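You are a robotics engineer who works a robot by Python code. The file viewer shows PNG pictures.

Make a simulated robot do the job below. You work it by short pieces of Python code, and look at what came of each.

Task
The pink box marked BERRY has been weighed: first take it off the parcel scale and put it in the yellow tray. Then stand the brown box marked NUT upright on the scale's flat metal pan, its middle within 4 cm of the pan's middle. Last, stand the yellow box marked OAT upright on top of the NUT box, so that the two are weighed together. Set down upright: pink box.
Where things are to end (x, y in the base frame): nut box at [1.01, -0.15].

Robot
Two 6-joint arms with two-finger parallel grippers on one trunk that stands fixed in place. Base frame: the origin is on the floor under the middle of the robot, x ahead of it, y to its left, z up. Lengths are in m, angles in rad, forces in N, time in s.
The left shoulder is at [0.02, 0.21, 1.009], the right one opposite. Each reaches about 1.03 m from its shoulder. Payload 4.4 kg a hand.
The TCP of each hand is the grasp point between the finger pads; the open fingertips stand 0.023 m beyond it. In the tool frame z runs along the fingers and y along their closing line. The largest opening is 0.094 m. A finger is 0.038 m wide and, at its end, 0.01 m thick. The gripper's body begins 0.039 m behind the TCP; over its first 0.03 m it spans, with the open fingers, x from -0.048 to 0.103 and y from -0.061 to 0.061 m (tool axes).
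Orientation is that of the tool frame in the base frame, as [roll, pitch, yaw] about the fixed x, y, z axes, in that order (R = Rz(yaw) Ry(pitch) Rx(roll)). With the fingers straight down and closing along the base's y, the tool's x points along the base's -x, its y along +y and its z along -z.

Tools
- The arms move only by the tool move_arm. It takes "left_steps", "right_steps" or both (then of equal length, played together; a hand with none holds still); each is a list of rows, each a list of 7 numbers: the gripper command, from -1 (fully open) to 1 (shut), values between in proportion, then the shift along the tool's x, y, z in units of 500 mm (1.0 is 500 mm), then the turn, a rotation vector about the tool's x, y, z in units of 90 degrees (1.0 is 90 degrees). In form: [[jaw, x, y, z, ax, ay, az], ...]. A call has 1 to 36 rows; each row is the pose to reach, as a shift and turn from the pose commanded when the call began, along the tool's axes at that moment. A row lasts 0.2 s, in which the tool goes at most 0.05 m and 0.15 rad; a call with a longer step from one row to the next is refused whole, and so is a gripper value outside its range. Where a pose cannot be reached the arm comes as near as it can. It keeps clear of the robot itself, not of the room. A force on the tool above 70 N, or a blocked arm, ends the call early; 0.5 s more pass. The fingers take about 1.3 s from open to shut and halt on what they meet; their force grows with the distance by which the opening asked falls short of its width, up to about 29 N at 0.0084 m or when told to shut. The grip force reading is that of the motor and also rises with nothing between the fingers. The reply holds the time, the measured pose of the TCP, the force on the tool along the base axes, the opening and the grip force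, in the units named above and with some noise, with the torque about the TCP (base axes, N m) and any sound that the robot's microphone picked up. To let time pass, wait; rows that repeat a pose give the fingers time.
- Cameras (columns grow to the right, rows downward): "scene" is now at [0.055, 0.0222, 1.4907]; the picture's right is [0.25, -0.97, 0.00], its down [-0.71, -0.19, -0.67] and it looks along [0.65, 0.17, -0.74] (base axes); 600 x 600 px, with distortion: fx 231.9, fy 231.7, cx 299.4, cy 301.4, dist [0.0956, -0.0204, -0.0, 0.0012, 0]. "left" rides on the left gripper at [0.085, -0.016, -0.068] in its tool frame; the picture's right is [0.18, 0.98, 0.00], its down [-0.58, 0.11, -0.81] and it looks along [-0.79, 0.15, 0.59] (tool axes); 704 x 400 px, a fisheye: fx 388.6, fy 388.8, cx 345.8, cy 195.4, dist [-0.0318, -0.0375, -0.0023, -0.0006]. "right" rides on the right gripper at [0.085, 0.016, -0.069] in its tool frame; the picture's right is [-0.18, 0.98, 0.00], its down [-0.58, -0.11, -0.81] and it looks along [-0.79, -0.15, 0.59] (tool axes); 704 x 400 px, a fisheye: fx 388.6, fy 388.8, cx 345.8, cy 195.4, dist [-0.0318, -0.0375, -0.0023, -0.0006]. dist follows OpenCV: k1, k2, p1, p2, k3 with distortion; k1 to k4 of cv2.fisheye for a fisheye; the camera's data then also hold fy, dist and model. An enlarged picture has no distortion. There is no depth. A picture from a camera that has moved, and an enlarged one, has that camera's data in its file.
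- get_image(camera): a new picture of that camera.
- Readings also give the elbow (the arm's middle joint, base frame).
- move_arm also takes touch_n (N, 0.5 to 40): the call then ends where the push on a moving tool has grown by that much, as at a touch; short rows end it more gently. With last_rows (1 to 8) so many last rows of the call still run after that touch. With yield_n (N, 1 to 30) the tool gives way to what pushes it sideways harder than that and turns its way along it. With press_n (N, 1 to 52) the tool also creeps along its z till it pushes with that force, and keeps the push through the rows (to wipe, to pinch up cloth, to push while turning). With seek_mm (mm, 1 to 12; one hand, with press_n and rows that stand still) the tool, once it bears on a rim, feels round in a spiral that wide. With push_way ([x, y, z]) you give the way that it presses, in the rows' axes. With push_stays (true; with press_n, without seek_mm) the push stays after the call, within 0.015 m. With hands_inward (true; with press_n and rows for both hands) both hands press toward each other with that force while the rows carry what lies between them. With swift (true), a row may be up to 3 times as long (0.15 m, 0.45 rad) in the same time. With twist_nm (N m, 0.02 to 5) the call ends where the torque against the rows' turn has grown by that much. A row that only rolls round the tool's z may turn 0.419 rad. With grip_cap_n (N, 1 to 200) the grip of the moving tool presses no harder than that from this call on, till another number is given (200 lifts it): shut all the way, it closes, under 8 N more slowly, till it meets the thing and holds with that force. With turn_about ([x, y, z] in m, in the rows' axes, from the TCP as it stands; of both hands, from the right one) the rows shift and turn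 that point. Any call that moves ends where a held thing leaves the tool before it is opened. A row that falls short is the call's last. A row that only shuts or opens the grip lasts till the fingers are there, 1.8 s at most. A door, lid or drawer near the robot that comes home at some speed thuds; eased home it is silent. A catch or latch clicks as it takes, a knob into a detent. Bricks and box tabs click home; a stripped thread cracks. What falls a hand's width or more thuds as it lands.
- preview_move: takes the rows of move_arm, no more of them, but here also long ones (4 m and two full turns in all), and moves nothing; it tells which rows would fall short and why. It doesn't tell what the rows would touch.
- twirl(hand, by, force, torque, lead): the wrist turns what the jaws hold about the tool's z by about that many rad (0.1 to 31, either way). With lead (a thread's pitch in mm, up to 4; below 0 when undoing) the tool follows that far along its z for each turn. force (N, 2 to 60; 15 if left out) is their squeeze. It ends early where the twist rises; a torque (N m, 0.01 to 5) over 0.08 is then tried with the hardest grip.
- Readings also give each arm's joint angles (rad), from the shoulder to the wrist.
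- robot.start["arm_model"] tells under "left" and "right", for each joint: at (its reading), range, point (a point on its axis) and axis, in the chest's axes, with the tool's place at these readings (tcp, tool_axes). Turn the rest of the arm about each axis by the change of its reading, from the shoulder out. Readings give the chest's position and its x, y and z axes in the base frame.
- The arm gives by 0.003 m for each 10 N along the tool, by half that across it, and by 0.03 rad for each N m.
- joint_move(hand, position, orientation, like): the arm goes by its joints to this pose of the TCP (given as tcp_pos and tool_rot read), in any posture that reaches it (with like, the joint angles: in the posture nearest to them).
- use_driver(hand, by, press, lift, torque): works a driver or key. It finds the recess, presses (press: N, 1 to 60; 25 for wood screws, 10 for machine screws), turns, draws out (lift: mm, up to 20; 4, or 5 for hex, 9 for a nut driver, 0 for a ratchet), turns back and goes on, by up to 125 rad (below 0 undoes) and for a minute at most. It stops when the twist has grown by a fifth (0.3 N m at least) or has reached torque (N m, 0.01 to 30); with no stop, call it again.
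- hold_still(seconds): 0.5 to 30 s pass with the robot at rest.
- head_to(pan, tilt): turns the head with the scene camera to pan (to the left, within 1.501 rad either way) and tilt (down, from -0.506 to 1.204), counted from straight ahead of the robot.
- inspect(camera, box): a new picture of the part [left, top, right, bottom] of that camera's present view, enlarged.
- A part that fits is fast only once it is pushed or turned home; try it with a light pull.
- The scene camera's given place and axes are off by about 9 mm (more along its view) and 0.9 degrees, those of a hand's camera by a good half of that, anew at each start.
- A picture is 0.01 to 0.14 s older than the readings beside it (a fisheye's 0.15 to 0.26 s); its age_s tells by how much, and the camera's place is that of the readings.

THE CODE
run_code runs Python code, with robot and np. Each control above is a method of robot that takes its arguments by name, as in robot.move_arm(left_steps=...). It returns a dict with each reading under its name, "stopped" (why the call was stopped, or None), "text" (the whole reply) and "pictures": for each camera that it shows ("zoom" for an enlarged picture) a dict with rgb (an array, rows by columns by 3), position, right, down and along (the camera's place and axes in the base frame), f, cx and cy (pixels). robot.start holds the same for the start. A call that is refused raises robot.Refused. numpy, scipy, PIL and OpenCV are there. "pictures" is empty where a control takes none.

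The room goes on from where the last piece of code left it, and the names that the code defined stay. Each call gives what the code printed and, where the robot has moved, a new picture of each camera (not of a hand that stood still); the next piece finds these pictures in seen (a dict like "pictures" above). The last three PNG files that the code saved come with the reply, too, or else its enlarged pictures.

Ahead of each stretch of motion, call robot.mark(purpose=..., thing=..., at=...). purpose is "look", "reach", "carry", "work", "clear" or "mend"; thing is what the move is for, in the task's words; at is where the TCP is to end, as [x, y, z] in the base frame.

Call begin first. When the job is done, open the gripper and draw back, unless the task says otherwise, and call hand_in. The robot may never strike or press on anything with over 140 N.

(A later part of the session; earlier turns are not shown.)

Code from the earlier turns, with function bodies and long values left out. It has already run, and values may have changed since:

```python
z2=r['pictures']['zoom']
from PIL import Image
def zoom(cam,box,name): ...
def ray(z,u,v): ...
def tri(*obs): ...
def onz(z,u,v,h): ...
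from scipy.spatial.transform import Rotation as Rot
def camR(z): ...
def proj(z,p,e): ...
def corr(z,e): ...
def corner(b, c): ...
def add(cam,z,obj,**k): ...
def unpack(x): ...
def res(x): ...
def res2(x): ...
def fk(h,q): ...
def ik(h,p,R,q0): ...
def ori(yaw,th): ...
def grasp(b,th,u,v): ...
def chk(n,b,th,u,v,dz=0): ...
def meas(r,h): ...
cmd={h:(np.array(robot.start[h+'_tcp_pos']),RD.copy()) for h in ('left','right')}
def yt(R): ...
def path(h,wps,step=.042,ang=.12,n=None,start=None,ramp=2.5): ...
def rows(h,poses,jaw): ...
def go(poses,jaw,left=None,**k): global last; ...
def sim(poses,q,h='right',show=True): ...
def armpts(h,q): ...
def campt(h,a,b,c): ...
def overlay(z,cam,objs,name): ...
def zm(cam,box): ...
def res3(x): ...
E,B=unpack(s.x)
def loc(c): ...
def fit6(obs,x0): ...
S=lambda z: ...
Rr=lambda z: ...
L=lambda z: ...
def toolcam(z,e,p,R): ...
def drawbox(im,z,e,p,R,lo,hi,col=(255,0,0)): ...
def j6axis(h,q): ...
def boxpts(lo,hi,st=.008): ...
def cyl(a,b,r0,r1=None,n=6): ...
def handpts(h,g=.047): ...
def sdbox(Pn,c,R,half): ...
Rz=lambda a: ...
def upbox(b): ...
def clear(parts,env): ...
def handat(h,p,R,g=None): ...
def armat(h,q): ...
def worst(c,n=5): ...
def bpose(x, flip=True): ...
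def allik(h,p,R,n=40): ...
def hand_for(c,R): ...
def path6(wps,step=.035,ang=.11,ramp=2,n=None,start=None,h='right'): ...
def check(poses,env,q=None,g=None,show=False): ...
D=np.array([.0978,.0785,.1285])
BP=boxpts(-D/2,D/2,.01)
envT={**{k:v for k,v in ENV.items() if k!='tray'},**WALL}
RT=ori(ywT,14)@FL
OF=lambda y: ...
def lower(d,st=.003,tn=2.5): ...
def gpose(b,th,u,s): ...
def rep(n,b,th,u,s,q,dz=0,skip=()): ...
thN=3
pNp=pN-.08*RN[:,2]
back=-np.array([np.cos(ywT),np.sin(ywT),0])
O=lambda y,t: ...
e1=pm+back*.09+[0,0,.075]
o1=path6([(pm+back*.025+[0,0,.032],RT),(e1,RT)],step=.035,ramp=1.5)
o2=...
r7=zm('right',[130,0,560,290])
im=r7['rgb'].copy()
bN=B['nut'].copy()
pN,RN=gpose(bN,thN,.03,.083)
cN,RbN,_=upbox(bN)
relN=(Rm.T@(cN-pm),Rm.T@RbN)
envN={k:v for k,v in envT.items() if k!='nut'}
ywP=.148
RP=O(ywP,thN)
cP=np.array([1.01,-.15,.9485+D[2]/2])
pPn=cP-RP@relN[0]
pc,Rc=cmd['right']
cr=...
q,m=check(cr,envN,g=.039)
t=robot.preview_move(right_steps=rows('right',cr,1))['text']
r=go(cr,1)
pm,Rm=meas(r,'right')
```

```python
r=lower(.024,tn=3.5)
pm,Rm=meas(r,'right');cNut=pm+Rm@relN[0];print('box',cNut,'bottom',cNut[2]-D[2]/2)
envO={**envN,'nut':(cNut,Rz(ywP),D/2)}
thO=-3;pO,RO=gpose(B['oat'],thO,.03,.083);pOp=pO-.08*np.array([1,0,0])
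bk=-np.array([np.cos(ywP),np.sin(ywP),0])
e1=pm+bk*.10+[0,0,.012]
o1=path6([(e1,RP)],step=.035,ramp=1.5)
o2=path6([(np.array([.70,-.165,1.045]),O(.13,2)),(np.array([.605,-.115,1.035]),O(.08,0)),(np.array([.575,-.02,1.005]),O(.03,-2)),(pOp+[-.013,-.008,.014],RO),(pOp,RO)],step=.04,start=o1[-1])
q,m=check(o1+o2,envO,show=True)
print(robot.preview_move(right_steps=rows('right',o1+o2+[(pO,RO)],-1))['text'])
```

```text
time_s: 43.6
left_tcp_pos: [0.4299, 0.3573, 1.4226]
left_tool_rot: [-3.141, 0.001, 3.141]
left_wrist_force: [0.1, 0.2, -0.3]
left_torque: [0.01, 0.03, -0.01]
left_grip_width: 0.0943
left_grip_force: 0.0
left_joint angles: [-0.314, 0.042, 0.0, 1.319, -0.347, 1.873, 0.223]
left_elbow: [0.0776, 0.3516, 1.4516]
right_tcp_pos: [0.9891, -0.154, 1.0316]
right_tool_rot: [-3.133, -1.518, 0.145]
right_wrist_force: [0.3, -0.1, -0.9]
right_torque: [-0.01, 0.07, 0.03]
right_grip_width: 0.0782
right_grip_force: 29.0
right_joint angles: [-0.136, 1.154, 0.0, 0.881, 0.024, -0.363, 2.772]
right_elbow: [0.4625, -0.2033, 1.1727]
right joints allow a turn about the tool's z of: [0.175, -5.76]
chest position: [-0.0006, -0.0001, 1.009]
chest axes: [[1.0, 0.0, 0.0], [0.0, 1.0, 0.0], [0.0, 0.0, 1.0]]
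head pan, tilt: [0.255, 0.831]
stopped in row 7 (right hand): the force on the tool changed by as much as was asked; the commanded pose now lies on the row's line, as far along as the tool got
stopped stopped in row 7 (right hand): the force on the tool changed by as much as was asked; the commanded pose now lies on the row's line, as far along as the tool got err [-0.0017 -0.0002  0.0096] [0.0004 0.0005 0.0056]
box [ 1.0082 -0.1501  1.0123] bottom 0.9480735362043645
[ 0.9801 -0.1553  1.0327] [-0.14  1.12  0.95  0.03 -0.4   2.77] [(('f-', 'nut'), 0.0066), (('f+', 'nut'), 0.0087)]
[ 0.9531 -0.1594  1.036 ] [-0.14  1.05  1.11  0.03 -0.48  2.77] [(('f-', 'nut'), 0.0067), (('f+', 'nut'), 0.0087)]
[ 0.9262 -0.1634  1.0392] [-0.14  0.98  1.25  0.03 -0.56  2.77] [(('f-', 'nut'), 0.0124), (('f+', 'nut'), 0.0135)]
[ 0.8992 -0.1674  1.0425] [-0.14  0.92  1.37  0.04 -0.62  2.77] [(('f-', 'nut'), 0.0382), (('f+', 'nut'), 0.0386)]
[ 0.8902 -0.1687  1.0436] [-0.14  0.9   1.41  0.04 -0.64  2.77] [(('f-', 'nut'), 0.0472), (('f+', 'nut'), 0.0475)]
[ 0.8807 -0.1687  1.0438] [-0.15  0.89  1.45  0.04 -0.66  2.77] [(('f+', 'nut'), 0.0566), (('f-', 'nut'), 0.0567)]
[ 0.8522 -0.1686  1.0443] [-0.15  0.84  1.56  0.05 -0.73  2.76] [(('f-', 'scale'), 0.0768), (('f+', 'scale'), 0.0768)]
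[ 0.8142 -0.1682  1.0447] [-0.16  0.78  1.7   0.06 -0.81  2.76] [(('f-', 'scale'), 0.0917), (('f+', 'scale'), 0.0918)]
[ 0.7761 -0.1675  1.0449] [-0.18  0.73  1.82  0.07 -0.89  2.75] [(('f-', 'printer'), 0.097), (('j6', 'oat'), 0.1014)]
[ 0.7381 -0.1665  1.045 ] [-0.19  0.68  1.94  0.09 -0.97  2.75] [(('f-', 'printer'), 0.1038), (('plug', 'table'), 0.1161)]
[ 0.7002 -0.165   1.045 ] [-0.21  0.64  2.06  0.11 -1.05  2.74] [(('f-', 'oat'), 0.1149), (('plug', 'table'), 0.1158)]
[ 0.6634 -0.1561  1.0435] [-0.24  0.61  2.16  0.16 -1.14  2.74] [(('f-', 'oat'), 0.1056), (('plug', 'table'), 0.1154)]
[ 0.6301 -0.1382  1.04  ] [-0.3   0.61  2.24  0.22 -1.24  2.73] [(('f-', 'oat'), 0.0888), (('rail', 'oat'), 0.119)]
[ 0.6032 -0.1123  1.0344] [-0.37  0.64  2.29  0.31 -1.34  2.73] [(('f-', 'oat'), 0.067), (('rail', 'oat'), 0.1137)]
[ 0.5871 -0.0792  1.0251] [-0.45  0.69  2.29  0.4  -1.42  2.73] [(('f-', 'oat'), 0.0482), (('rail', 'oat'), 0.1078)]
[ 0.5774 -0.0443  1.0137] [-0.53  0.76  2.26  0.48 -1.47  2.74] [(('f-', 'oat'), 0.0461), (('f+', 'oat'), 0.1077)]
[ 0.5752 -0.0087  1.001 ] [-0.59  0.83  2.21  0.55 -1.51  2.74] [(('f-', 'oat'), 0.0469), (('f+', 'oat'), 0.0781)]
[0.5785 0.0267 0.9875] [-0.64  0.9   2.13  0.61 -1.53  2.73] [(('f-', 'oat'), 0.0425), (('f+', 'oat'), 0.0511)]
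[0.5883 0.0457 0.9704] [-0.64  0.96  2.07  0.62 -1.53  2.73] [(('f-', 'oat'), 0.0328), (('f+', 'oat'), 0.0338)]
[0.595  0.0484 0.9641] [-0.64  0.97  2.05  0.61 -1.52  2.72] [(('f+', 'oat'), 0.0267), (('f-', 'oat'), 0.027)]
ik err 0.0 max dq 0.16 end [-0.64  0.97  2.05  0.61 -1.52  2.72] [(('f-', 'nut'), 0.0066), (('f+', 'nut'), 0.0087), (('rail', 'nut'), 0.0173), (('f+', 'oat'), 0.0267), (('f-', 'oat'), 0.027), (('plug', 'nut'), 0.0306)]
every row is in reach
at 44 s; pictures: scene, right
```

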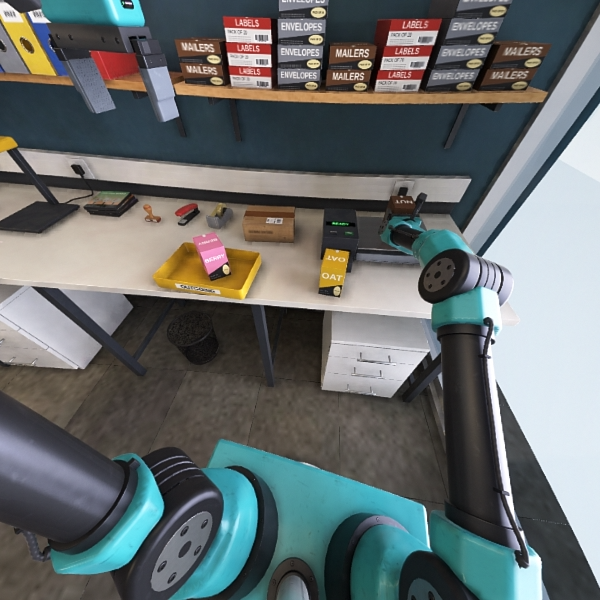

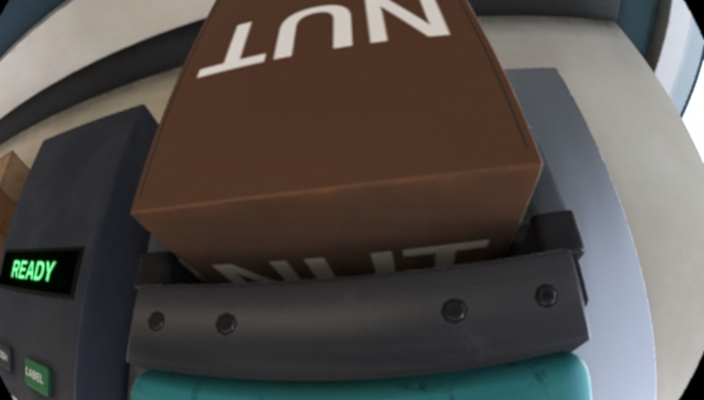

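```python
cmd['right']=(pm+[.001,0,0],RP)
robot.mark(purpose='clear',thing='brown box marked NUT',at=[float(a) for a in e1])
r=last=robot.move_arm(right_steps=[[-1,0,0,0,0,0,0]]);print(r['right_grip_width'],r['right_wrist_force'],r.get('heard'))
assert r['right_grip_width']>.092
r=go(o1,-1);assert not r['stopped']
r8=zm('right',[130,0,560,290]);im=r8['rgb'].copy();drawbox(im,r8,E['r'],cNut,Rz(ywP),-D/2,D/2,(0,255,0));Image.fromarray(np.hstack([r8['rgb'],im])).save('r8.png')
robot.mark(purpose='reach',thing='yellow box marked OAT',at=[float(a) for a in pO])
r=go(o2,-1)
r9=zm('right',[130,0,560,290]);im=r9['rgb'].copy();cO,RbO,_=upbox(B['oat']);drawbox(im,r9,E['r'],cO,RbO,-D/2,D/2,(0,0,255));Image.fromarray(np.hstack([r9['rgb'],im])).save('r9.png')
for c in['tFL','tFR','bFL','bFR']: print(c,proj(r9,cO+RbO@loc(c),E['r']))
```

```text
0.0941 [0.6, -0.1, -0.6] None
time_s: 45.6
left_tcp_pos: [0.4297, 0.3573, 1.4226]
left_tool_rot: [-3.141, 0.001, 3.141]
left_wrist_force: [0.6, -0.3, 0.3]
left_torque: [0.02, -0.03, 0.0]
left_grip_width: 0.0943
left_grip_force: 0.0
left_joint angles: [-0.314, 0.042, 0.0, 1.319, -0.346, 1.873, 0.223]
left_elbow: [0.0776, 0.3516, 1.4516]
right_tcp_pos: [0.89, -0.1705, 1.0437]
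right_tool_rot: [-3.135, -1.518, 0.145]
right_wrist_force: [-1.1, 1.1, -1.0]
right_torque: [-0.02, -0.05, -0.02]
right_grip_width: 0.0941
right_grip_force: 0.0
right_joint angles: [-0.14, 0.901, 0.0, 1.41, 0.021, -0.639, 2.779]
right_elbow: [0.4082, -0.2486, 1.2713]
right joints allow a turn about the tool's z of: [0.175, -5.76]
chest position: [-0.0006, -0.0001, 1.009]
chest axes: [[1.0, 0.0, 0.0], [0.0, 1.0, 0.0], [0.0, 0.0, 1.0]]
head pan, tilt: [0.255, 0.831]
stopped None err [-0.0002 -0.0018  0.0001] [0.0003 0.0005 0.0036]
time_s: 49.1
left_tcp_pos: [0.4299, 0.3574, 1.4226]
left_tool_rot: [-3.141, 0.001, 3.141]
left_wrist_force: [0.7, 0.7, -0.8]
left_torque: [-0.01, 0.02, 0.0]
left_grip_width: 0.0943
left_grip_force: 0.1
left_joint angles: [-0.314, 0.042, 0.0, 1.319, -0.347, 1.873, 0.223]
left_elbow: [0.0776, 0.3516, 1.4516]
right_tcp_pos: [0.5967, 0.0478, 0.9637]
right_tool_rot: [-0.011, -1.52, -3.126]
right_wrist_force: [-0.5, 0.5, 0.8]
right_torque: [0.02, -0.01, 0.0]
right_grip_width: 0.0941
right_grip_force: 0.0
right_joint angles: [-0.635, 0.974, 0.0, 2.049, 0.614, -1.52, 2.723]
right_elbow: [0.3514, -0.0591, 1.3042]
right joints allow a turn about the tool's z of: [0.175, -5.585]
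chest position: [-0.0006, -0.0, 1.009]
chest axes: [[1.0, 0.0, 0.0], [0.0, 1.0, 0.0], [0.0, 0.0, 1.0]]
head pan, tilt: [0.255, 0.831]
stopped None err [ 0.0017 -0.0006 -0.0004] [ 0.0006  0.0016 -0.0007]
tFL [171.2638 179.2589]
tFR [504.0725 111.728 ]
bFL [306.131  477.0786]
bFR [486.5276 457.5125]
at 49 s; pictures: scene, right, r8.png, r9.png
```

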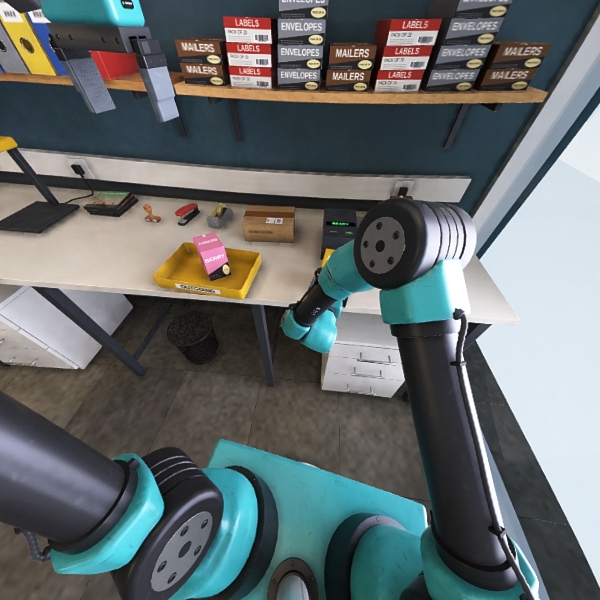

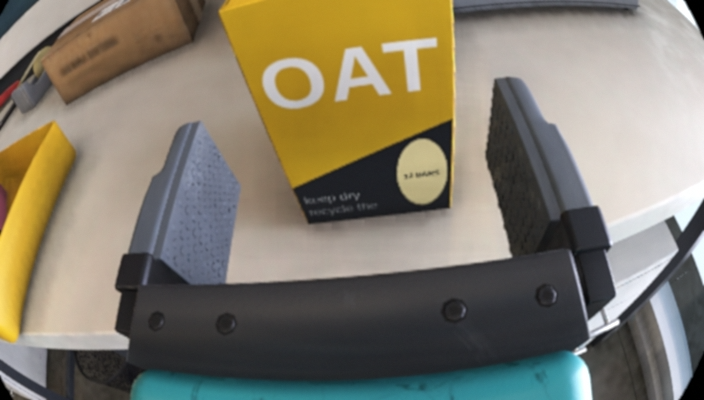

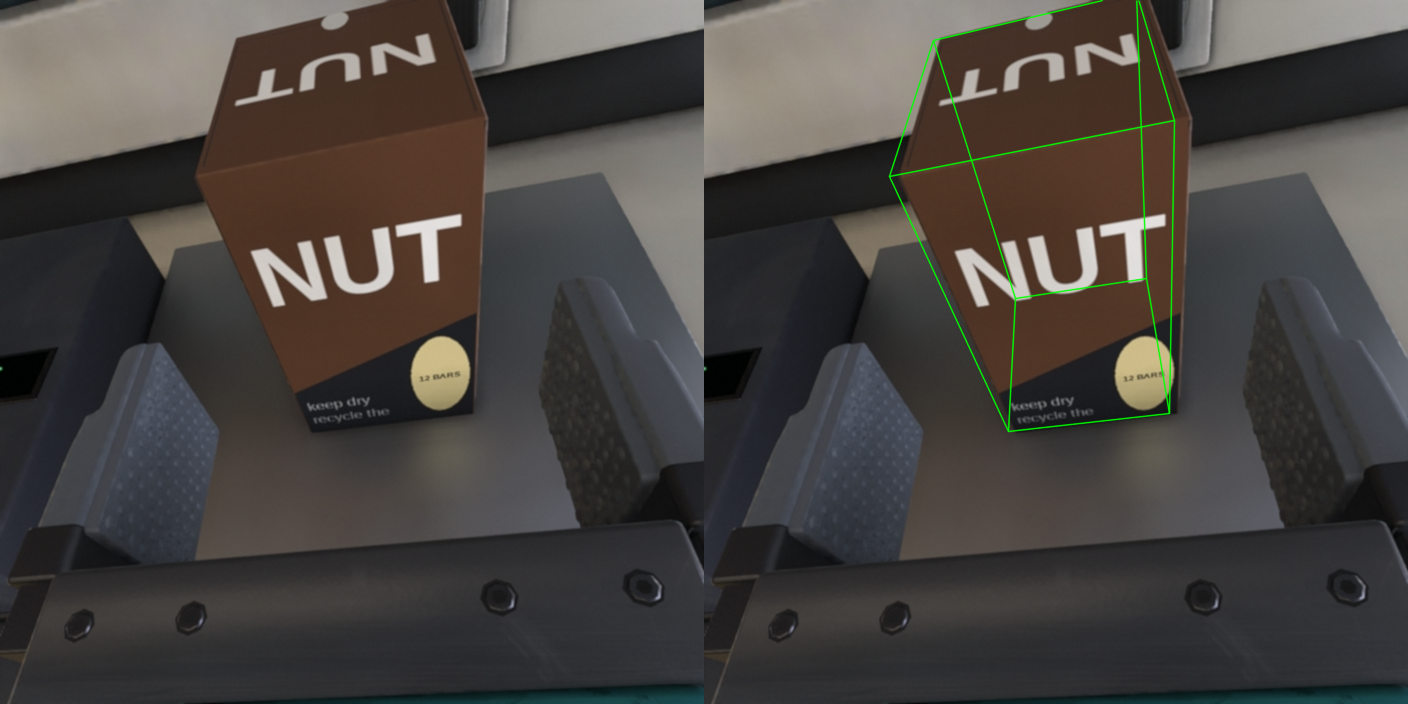

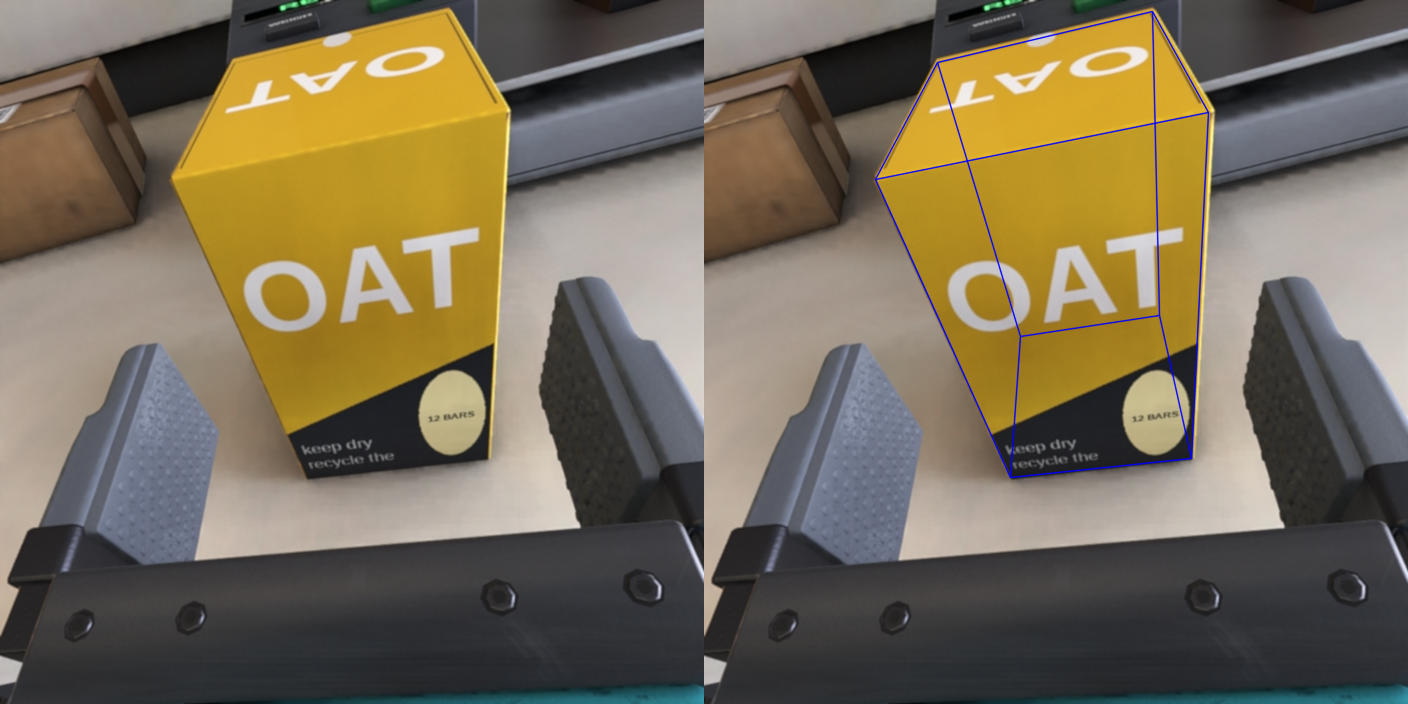

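```python
cN2,RN2=fit6([('r',r8,dict(tFL=(196,176),tFR=(488,117),bFL=(312,432),bFR=(474,413),tBL=(237,38)))],np.r_[cNut,0,0,ywP]);print(cN2,Rot.from_matrix(RN2).as_euler('xyz',degrees=True))
cmd['right']=((cmd['right'][0]+meas(last,'right')[0])/2,cmd['right'][1])
r=go(path6([(pO,RO)],step=.025),-1);assert not r['stopped'] and np.linalg.norm(r['right_wrist_force'])<3
r=last=robot.move_arm(right_steps=[[1,0,0,0,0,0,0]])
print(r['right_grip_width'],r['right_grip_force'],r['right_wrist_force'],r['right_torque'])
assert .075<r['right_grip_width']<.081
pm,Rm=meas(r,'right');relO=[Rm.T@(cO-pm),Rm.T@RbO];print(relO);relO[0][1]=0
o0=robot.get_image(camera='right')['pictures']['right'];Image.fromarray(o0['rgb']).save('o0.png')
envS={k:v for k,v in envO.items() if k!='oat'}
cS=np.array([1.0085,-.152,cNut[2]+D[2]]);RS=O(ywP,thO);pS=cS-RS@relO[0]
pc,Rc=cmd['right']
cr=path6([(pc+[.002,-.008,.05],O(.01,thO)),(np.array([.725,-.065,1.12]),O(.06,thO)),(np.array([.86,-.145,1.187]),O(.13,thO)),(pS+[-.035,-.001,.028],RS),(pS+[0,0,.014],RS)],step=.032)
q,m=check(cr,envS,g=.039)
bc=[round(float(min(clear({'b':p+R@relO[0]+BP@(R@relO[1]).T},envS).values())),3) for p,R in cr];print(bc)
t=robot.preview_move(right_steps=rows('right',cr,1))['text'];print(t)
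assert m>.02 and min(bc[1:])>.012 and 'every row' in t
robot.mark(purpose='carry',thing='yellow box marked OAT',at=[float(a) for a in pS])
r=go(cr,1)
pm,Rm=meas(r,'right');print('box',pm+Rm@relO[0],Rot.from_matrix(Rm@relO[1]).as_euler('xyz',degrees=True))
l12=zoom('left',[20,120,140,240],'l12');s12=zoom('scene',[350,140,470,260],'s12')
```

```text
res [ 0.3 -0.4 -0.3  0.3  0.3  0.2  0.3  0.2 -0.3 -0.2]
[ 1.0072 -0.1542  1.013 ] [-0.0608 -0.1523  8.6055]
time_s: 50.6
left_tcp_pos: [0.4299, 0.3573, 1.4226]
left_tool_rot: [-3.141, 0.001, 3.141]
left_wrist_force: [-0.2, 0.0, 0.0]
left_torque: [0.03, 0.03, -0.02]
left_grip_width: 0.0943
left_grip_force: 0.2
left_joint angles: [-0.314, 0.042, 0.0, 1.319, -0.347, 1.873, 0.223]
left_elbow: [0.0776, 0.3516, 1.4516]
right_tcp_pos: [0.6756, 0.0462, 0.9648]
right_tool_rot: [-0.016, -1.522, -3.122]
right_wrist_force: [0.7, 0.7, 0.2]
right_torque: [-0.01, 0.0, -0.06]
right_grip_width: 0.0941
right_grip_force: 0.1
right_joint angles: [-0.55, 1.004, 0.0, 1.857, 0.539, -1.372, 2.648]
right_elbow: [0.3759, -0.0794, 1.2882]
right joints allow a turn about the tool's z of: [0.349, -5.585]
chest position: [-0.0006, -0.0001, 1.009]
chest axes: [[1.0, 0.0, 0.0], [0.0, 1.0, 0.0], [0.0, 0.0, 1.0]]
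head pan, tilt: [0.255, 0.831]
stopped None err [ 0.0006 -0.0022  0.0007] [ 0.0008  0.0036 -0.0017]
0.0782 28.9 [0.9, -1.0, 1.2] [0.06, -0.05, -0.03]
[array([-0.0201, -0.0023,  0.0174]), array([[-0.0488, -0.0007,  0.9988],
       [-0.0027, -1.    , -0.0009],
       [ 0.9988, -0.0027,  0.0488]])]
ik err 0.0 max dq 0.18 end [-0.19  1.06  0.74  0.14 -0.23  2.66] [(('plug', 'table'), 0.0366), (('plug', 'nut'), 0.0498), (('j7', 'table'), 0.0513), (('house', 'table'), 0.0594), (('rail', 'table'), 0.0636), (('f+', 'table'), 0.0677)]
[0.005, 0.028, 0.033, 0.03, 0.025, 0.02, 0.025, 0.04, 0.062, 0.084, 0.097, 0.075, 0.053, 0.033, 0.028, 0.028, 0.027, 0.017, 0.014]
every row is in reach
time_s: 56.1
left_tcp_pos: [0.43, 0.3573, 1.4226]
left_tool_rot: [-3.141, 0.001, 3.141]
left_wrist_force: [-0.2, -0.2, -1.0]
left_torque: [0.0, 0.04, 0.0]
left_grip_width: 0.0943
left_grip_force: 0.0
left_joint angles: [-0.314, 0.042, 0.0, 1.319, -0.347, 1.873, 0.223]
left_elbow: [0.0776, 0.3516, 1.4516]
right_tcp_pos: [0.9905, -0.1575, 1.1745]
right_tool_rot: [0.056, -1.515, -3.047]
right_wrist_force: [-0.7, 0.7, -3.0]
right_torque: [0.0, 0.05, 0.0]
right_grip_width: 0.0782
right_grip_force: 29.0
right_joint angles: [-0.185, 1.059, 0.0, 0.756, 0.096, -0.246, 2.698]
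right_elbow: [0.4416, -0.2033, 1.2134]
right joints allow a turn about the tool's z of: [0.349, -5.585]
chest position: [-0.0005, -0.0001, 1.009]
chest axes: [[1.0, 0.0, -0.0001], [0.0, 1.0, 0.0], [0.0001, 0.0, 1.0]]
head pan, tilt: [0.255, 0.831]
stopped None err [ 0.0002 -0.0028  0.0006] [-0.0026 -0.0038  0.0025]
box [ 1.0088 -0.1548  1.1554] [-0.2302 -0.3959  8.777 ]
l12 {'position': array([0.3449, 0.341 , 1.4915]), 'right': array([-0.1826,  0.9832, -0.0025]), 'down': array([0.5814, 0.11  , 0.8061]), 'along': array([ 0.7929,  0.1458, -0.5917]), 'f': 1072.6, 'cx': 1341.7, 'cy': 417.3, 'age_s': 0.173, 'rgb': (704, 704, 3)}
s12 {'position': array([0.0551, 0.0222, 1.4907]), 'right': array([ 0.2519, -0.9677,  0.    ]), 'down': array([-0.7145, -0.186 , -0.6745]), 'along': array([ 0.6527,  0.1699, -0.7383]), 'f': 1206.2, 'cx': -249.8, 'cy': 806.1, 'age_s': 0.027, 'rgb': (600, 600, 3)}
at 56 s; pictures: scene, right, o0.png, l12.png, s12.png
```

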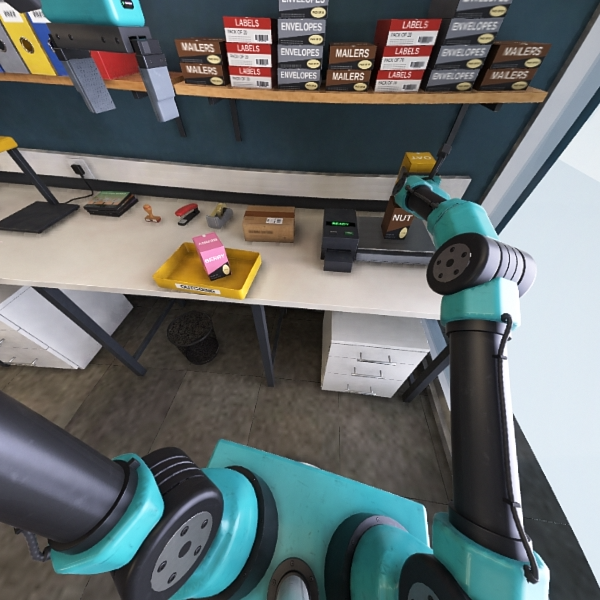

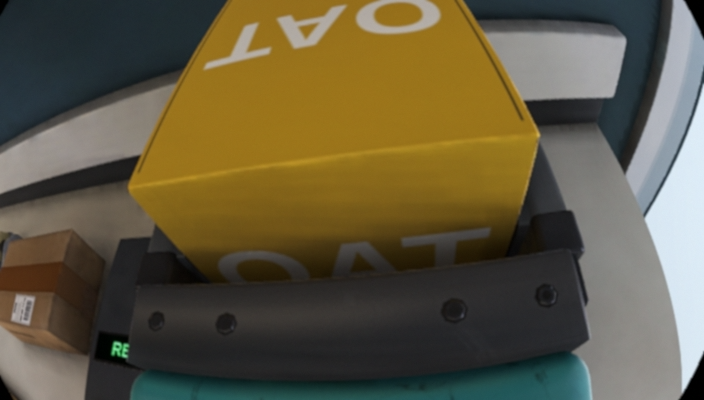

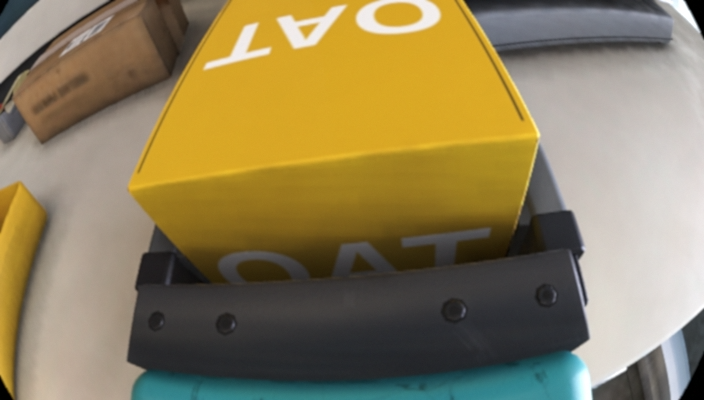

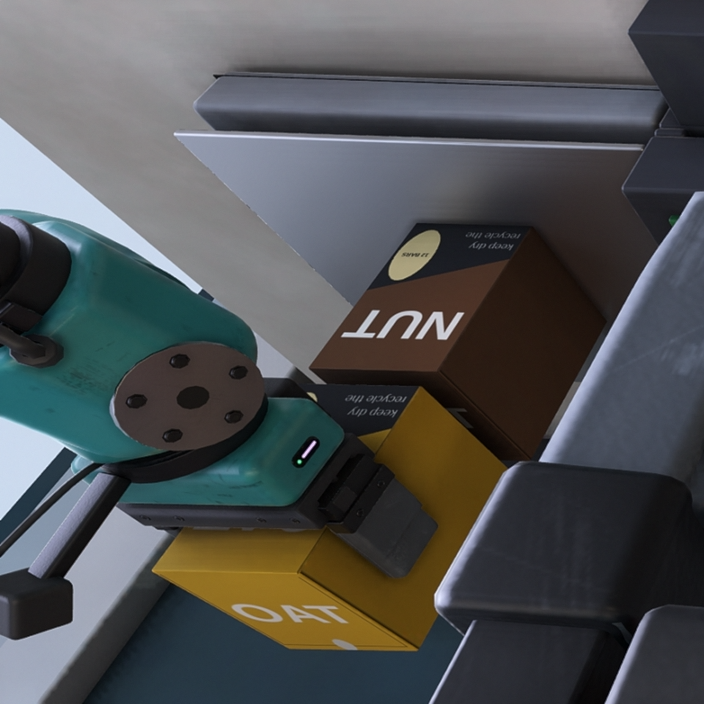

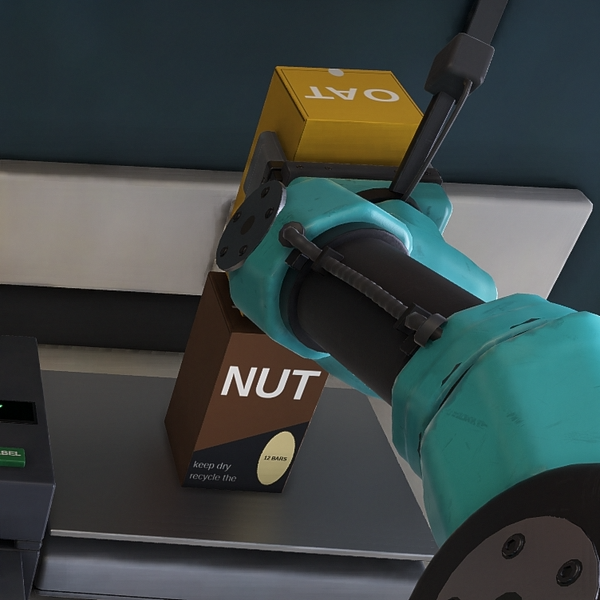

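```python
a,_=fit6([('l',l12,dict(bFL=(531,225),bFR=(416,223),tFL=(439,373),tFR=(310,368),bBL=(607,322))),('s',s12,dict(bFL=(180,487),bFR=(284,493),tFL=(231,333),bBL=(164,422),tBL=(209,271)))],np.r_[cNut,0,0,ywP])
b,_=fit6([('l',l12,dict(bFL=(421,386),tFL=(299,573),tFR=(152,570),tBL=(419,651),tBR=(291,649))),('s',s12,dict(tBL=(276,66),tBR=(390,71),tFL=(306,120)))],np.r_[cS,0,0,ywP])
print(a,b,b-a)
assert np.linalg.norm((b-a)[:2])<.008
d=np.r_[((a-b)[:2]+[-.0004,.003])/2,0]
pc,Rc=cmd['right']
r=go([(pc+d*min(1,(i+1)/3)-[0,0,.003*(i+1)],Rc) for i in range(8)],1,touch_n=3.5)
pm,Rm=meas(r,'right');print('box',pm+Rm@relO[0],(pm+Rm@relO[0]-cNut)[2])
```

```text
res [ 1.4  0.5  0.6 -0.1 -0.2 -2.1 -0.5  0.4 -0.2 -2.2  2.2 -0.9 -1.6 -1.3
  0.  -1.6  1.1 -0.2 -0.3  0.4]
res [ 1.1  0.7 -0.5 -0.7 -0.3  0.7  0.7 -1.1 -0.5 -0.4 -1.5  0.5  1.2 -0.4
  0.7 -0.6]
[ 1.0048 -0.1506  1.0155] [ 1.0066 -0.1544  1.1562] [ 0.0018 -0.0038  0.1407]
time_s: 57.9
left_tcp_pos: [0.4299, 0.3573, 1.4226]
left_tool_rot: [-3.141, 0.001, 3.141]
left_wrist_force: [-0.5, 0.2, 0.7]
left_torque: [0.0, -0.02, 0.02]
left_grip_width: 0.0943
left_grip_force: 0.2
left_joint angles: [-0.314, 0.042, 0.0, 1.319, -0.347, 1.873, 0.223]
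left_elbow: [0.0776, 0.3516, 1.4516]
right_tcp_pos: [0.9869, -0.1529, 1.1615]
right_tool_rot: [0.009, -1.518, -3.001]
right_wrist_force: [-0.4, 1.0, -0.8]
right_torque: [0.0, 0.13, 0.0]
right_grip_width: 0.0782
right_grip_force: 28.6
right_joint angles: [-0.185, 1.059, 0.0, 0.791, 0.089, -0.281, 2.709]
right_elbow: [0.4401, -0.2018, 1.219]
right joints allow a turn about the tool's z of: [0.349, -5.585]
chest position: [-0.0006, -0.0001, 1.009]
chest axes: [[1.0, 0.0, 0.0], [0.0, 1.0, 0.0], [0.0, 0.0, 1.0]]
head pan, tilt: [0.255, 0.831]
stopped in row 7 (right hand): the force on the tool changed by as much as was asked; the commanded pose now lies on the row's line, as far along as the tool got
stopped stopped in row 7 (right hand): the force on the tool changed by as much as was asked; the commanded pose now lies on the row's line, as far along as the tool got err [-0.0023 -0.0016  0.0116] [-0.0004 -0.0005  0.0016]
box [ 1.0051 -0.1502  1.1424] 0.13007224766437697
at 58 s; pictures: scene, right
```

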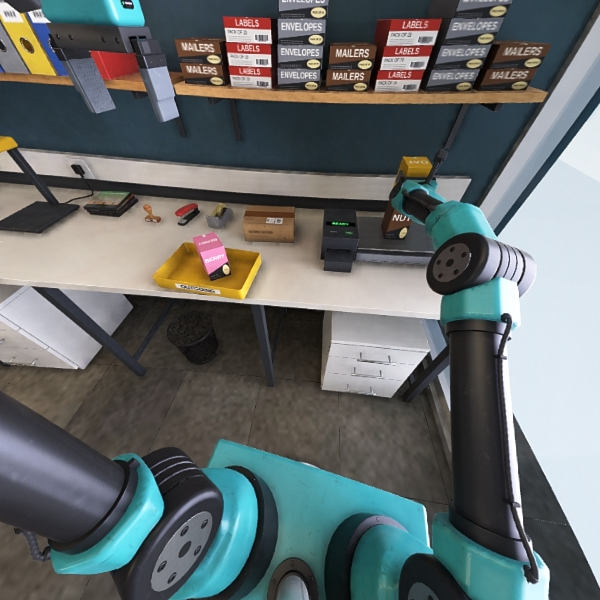

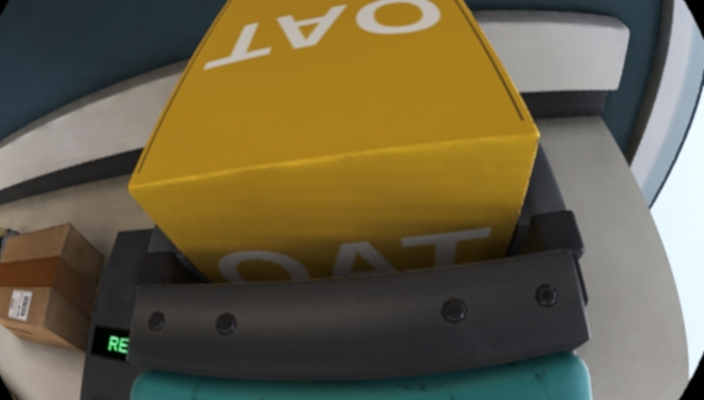

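```python
cmd['right']=(pm+[.001,0,0],RS)
e2=pm+bk*.24+[0,0,.01]
robot.mark(purpose='clear',thing='yellow box marked OAT',at=[float(a) for a in e2])
r=last=robot.move_arm(right_steps=[[-1,0,0,0,0,0,0]]);print(r['right_grip_width'],r['right_wrist_force'],r.get('heard'))
assert r['right_grip_width']>.092
r=go(path6([(e2,RS)],step=.035,ramp=2.5),-1)
l13=zoom('left',[20,110,150,240],'l13');s13=zoom('scene',[130,130,470,330],'s13');r13=zoom('right',[200,0,500,200],'r13')
```

```text
0.094 [-0.7, -0.3, 0.0] None
time_s: 61.0
left_tcp_pos: [0.4298, 0.3573, 1.4227]
left_tool_rot: [-3.141, 0.001, 3.141]
left_wrist_force: [-1.1, -1.2, 0.2]
left_torque: [-0.01, 0.0, 0.0]
left_grip_width: 0.0943
left_grip_force: 0.0
left_joint angles: [-0.314, 0.042, 0.0, 1.319, -0.346, 1.873, 0.223]
left_elbow: [0.0776, 0.3516, 1.4516]
right_tcp_pos: [0.748, -0.1864, 1.1719]
right_tool_rot: [0.009, -1.518, -2.999]
right_wrist_force: [0.8, -0.4, -0.6]
right_torque: [0.0, 0.0, 0.0]
right_grip_width: 0.094
right_grip_force: 0.1
right_joint angles: [-0.216, 0.518, 0.0, 1.852, 0.077, -0.801, 2.742]
right_elbow: [0.2769, -0.2867, 1.3895]
right joints allow a turn about the tool's z of: [0.175, -5.76]
chest position: [-0.0006, -0.0001, 1.009]
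chest axes: [[1.0, 0.0, 0.0], [0.0, 1.0, 0.0], [0.0, 0.0, 1.0]]
head pan, tilt: [0.255, 0.831]
stopped None err [-0.0015  0.0019  0.0004] [-0.0004 -0.0005  0.0036]
l13 {'position': array([0.3447, 0.341 , 1.4915]), 'right': array([-0.1826,  0.9831, -0.0027]), 'down': array([0.5814, 0.1102, 0.8061]), 'along': array([ 0.7929,  0.1457, -0.5917]), 'f': 1001.1, 'cx': 1263.8, 'cy': 433.5, 'age_s': 0.185, 'rgb': (704, 704, 3)}
s13 {'position': array([0.055 , 0.0221, 1.4907]), 'right': array([ 0.252 , -0.9677,  0.    ]), 'down': array([-0.7144, -0.186 , -0.6746]), 'along': array([ 0.6528,  0.17  , -0.7382]), 'f': 426.9, 'cx': 299.7, 'cy': 425.0, 'age_s': 0.039, 'rgb': (600, 600, 3)}
r13 {'position': array([ 0.679 , -0.2138,  1.2554]), 'right': array([ 0.1586, -0.9703, -0.1826]), 'down': array([-0.781 , -0.0102, -0.6244]), 'along': array([ 0.604 ,  0.2416, -0.7594]), 'f': 765.3, 'cx': 340.4, 'cy': 577.2, 'age_s': 0.196, 'rgb': (704, 704, 3)}
at 61 s; pictures: scene, right, l13.png, s13.png, r13.png
```

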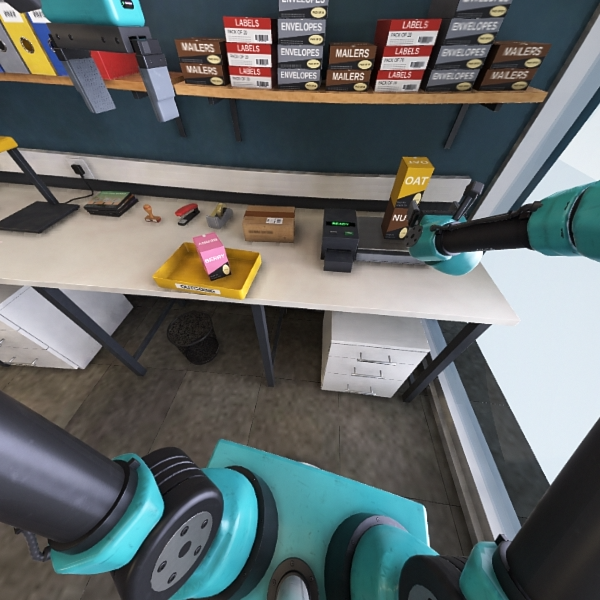

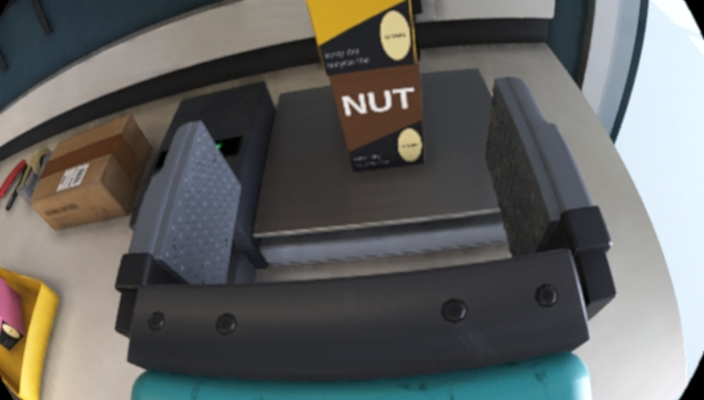

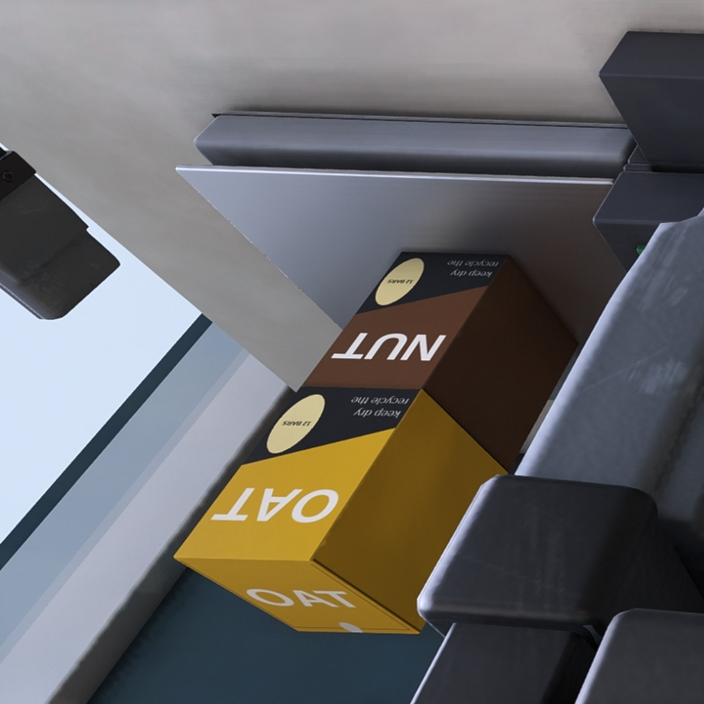

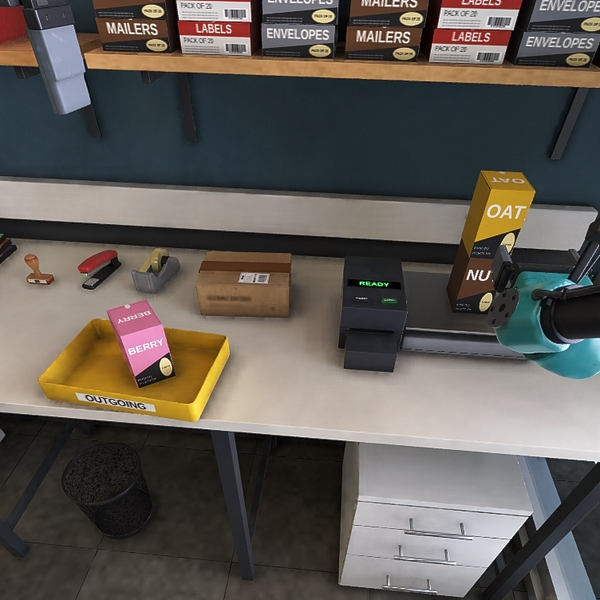

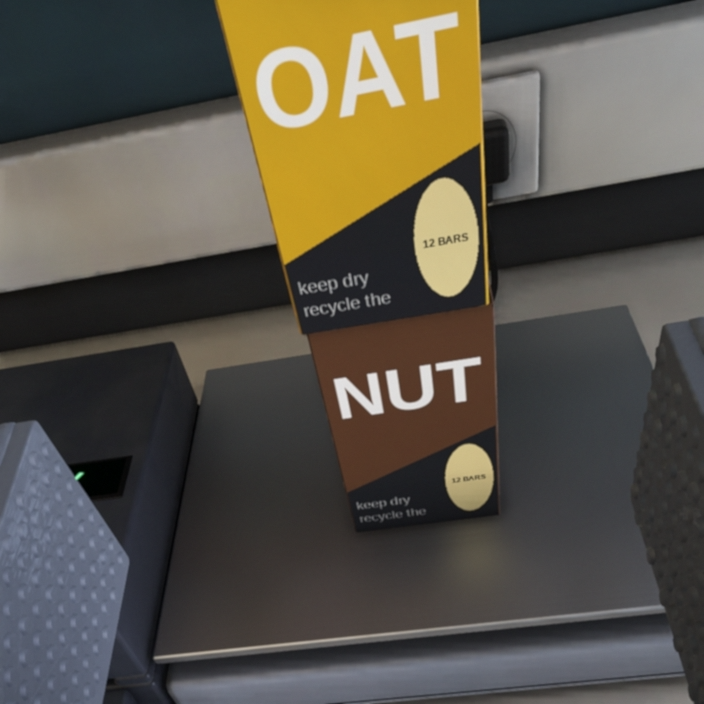

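```python
Z=Rr(r13);zp=.9485
panc=(onz(Z,154,657,zp)+onz(Z,626,305,zp))/2
f1,f2=onz(Z,355,531,zp),onz(Z,500,514,zp)
nc=(f1+f2)/2-bk*D[0]/2
print('pan middle',panc,'NUT middle',nc,'off',np.linalg.norm(nc-panc))
for n,a,b in(('FL',(53,361),(39,380)),('BL',(170,232),(94,319)),('BR',(446,268),(228,335))):
    print('tray',n,onz(S(s13),*b,.932)-onz(S(z2),*a,.932))
print('parcel',onz(S(s13),201,314,.881)-onz(S(z2),387,226,.881))
```

```text
pan middle [ 1.0141 -0.1524  0.9485] NUT middle [ 1.011  -0.1534  0.9485] off 0.0031855979978299646
tray FL [0.0013 0.0027 0.    ]
tray BL [-0.0032  0.0037  0.    ]
tray BR [0.002  0.0038 0.    ]
parcel [0.0065 0.0024 0.    ]
at 61 s; pictures: none, as the robot has not moved
```

Request:
hand_in()

```text
Handed in.
```

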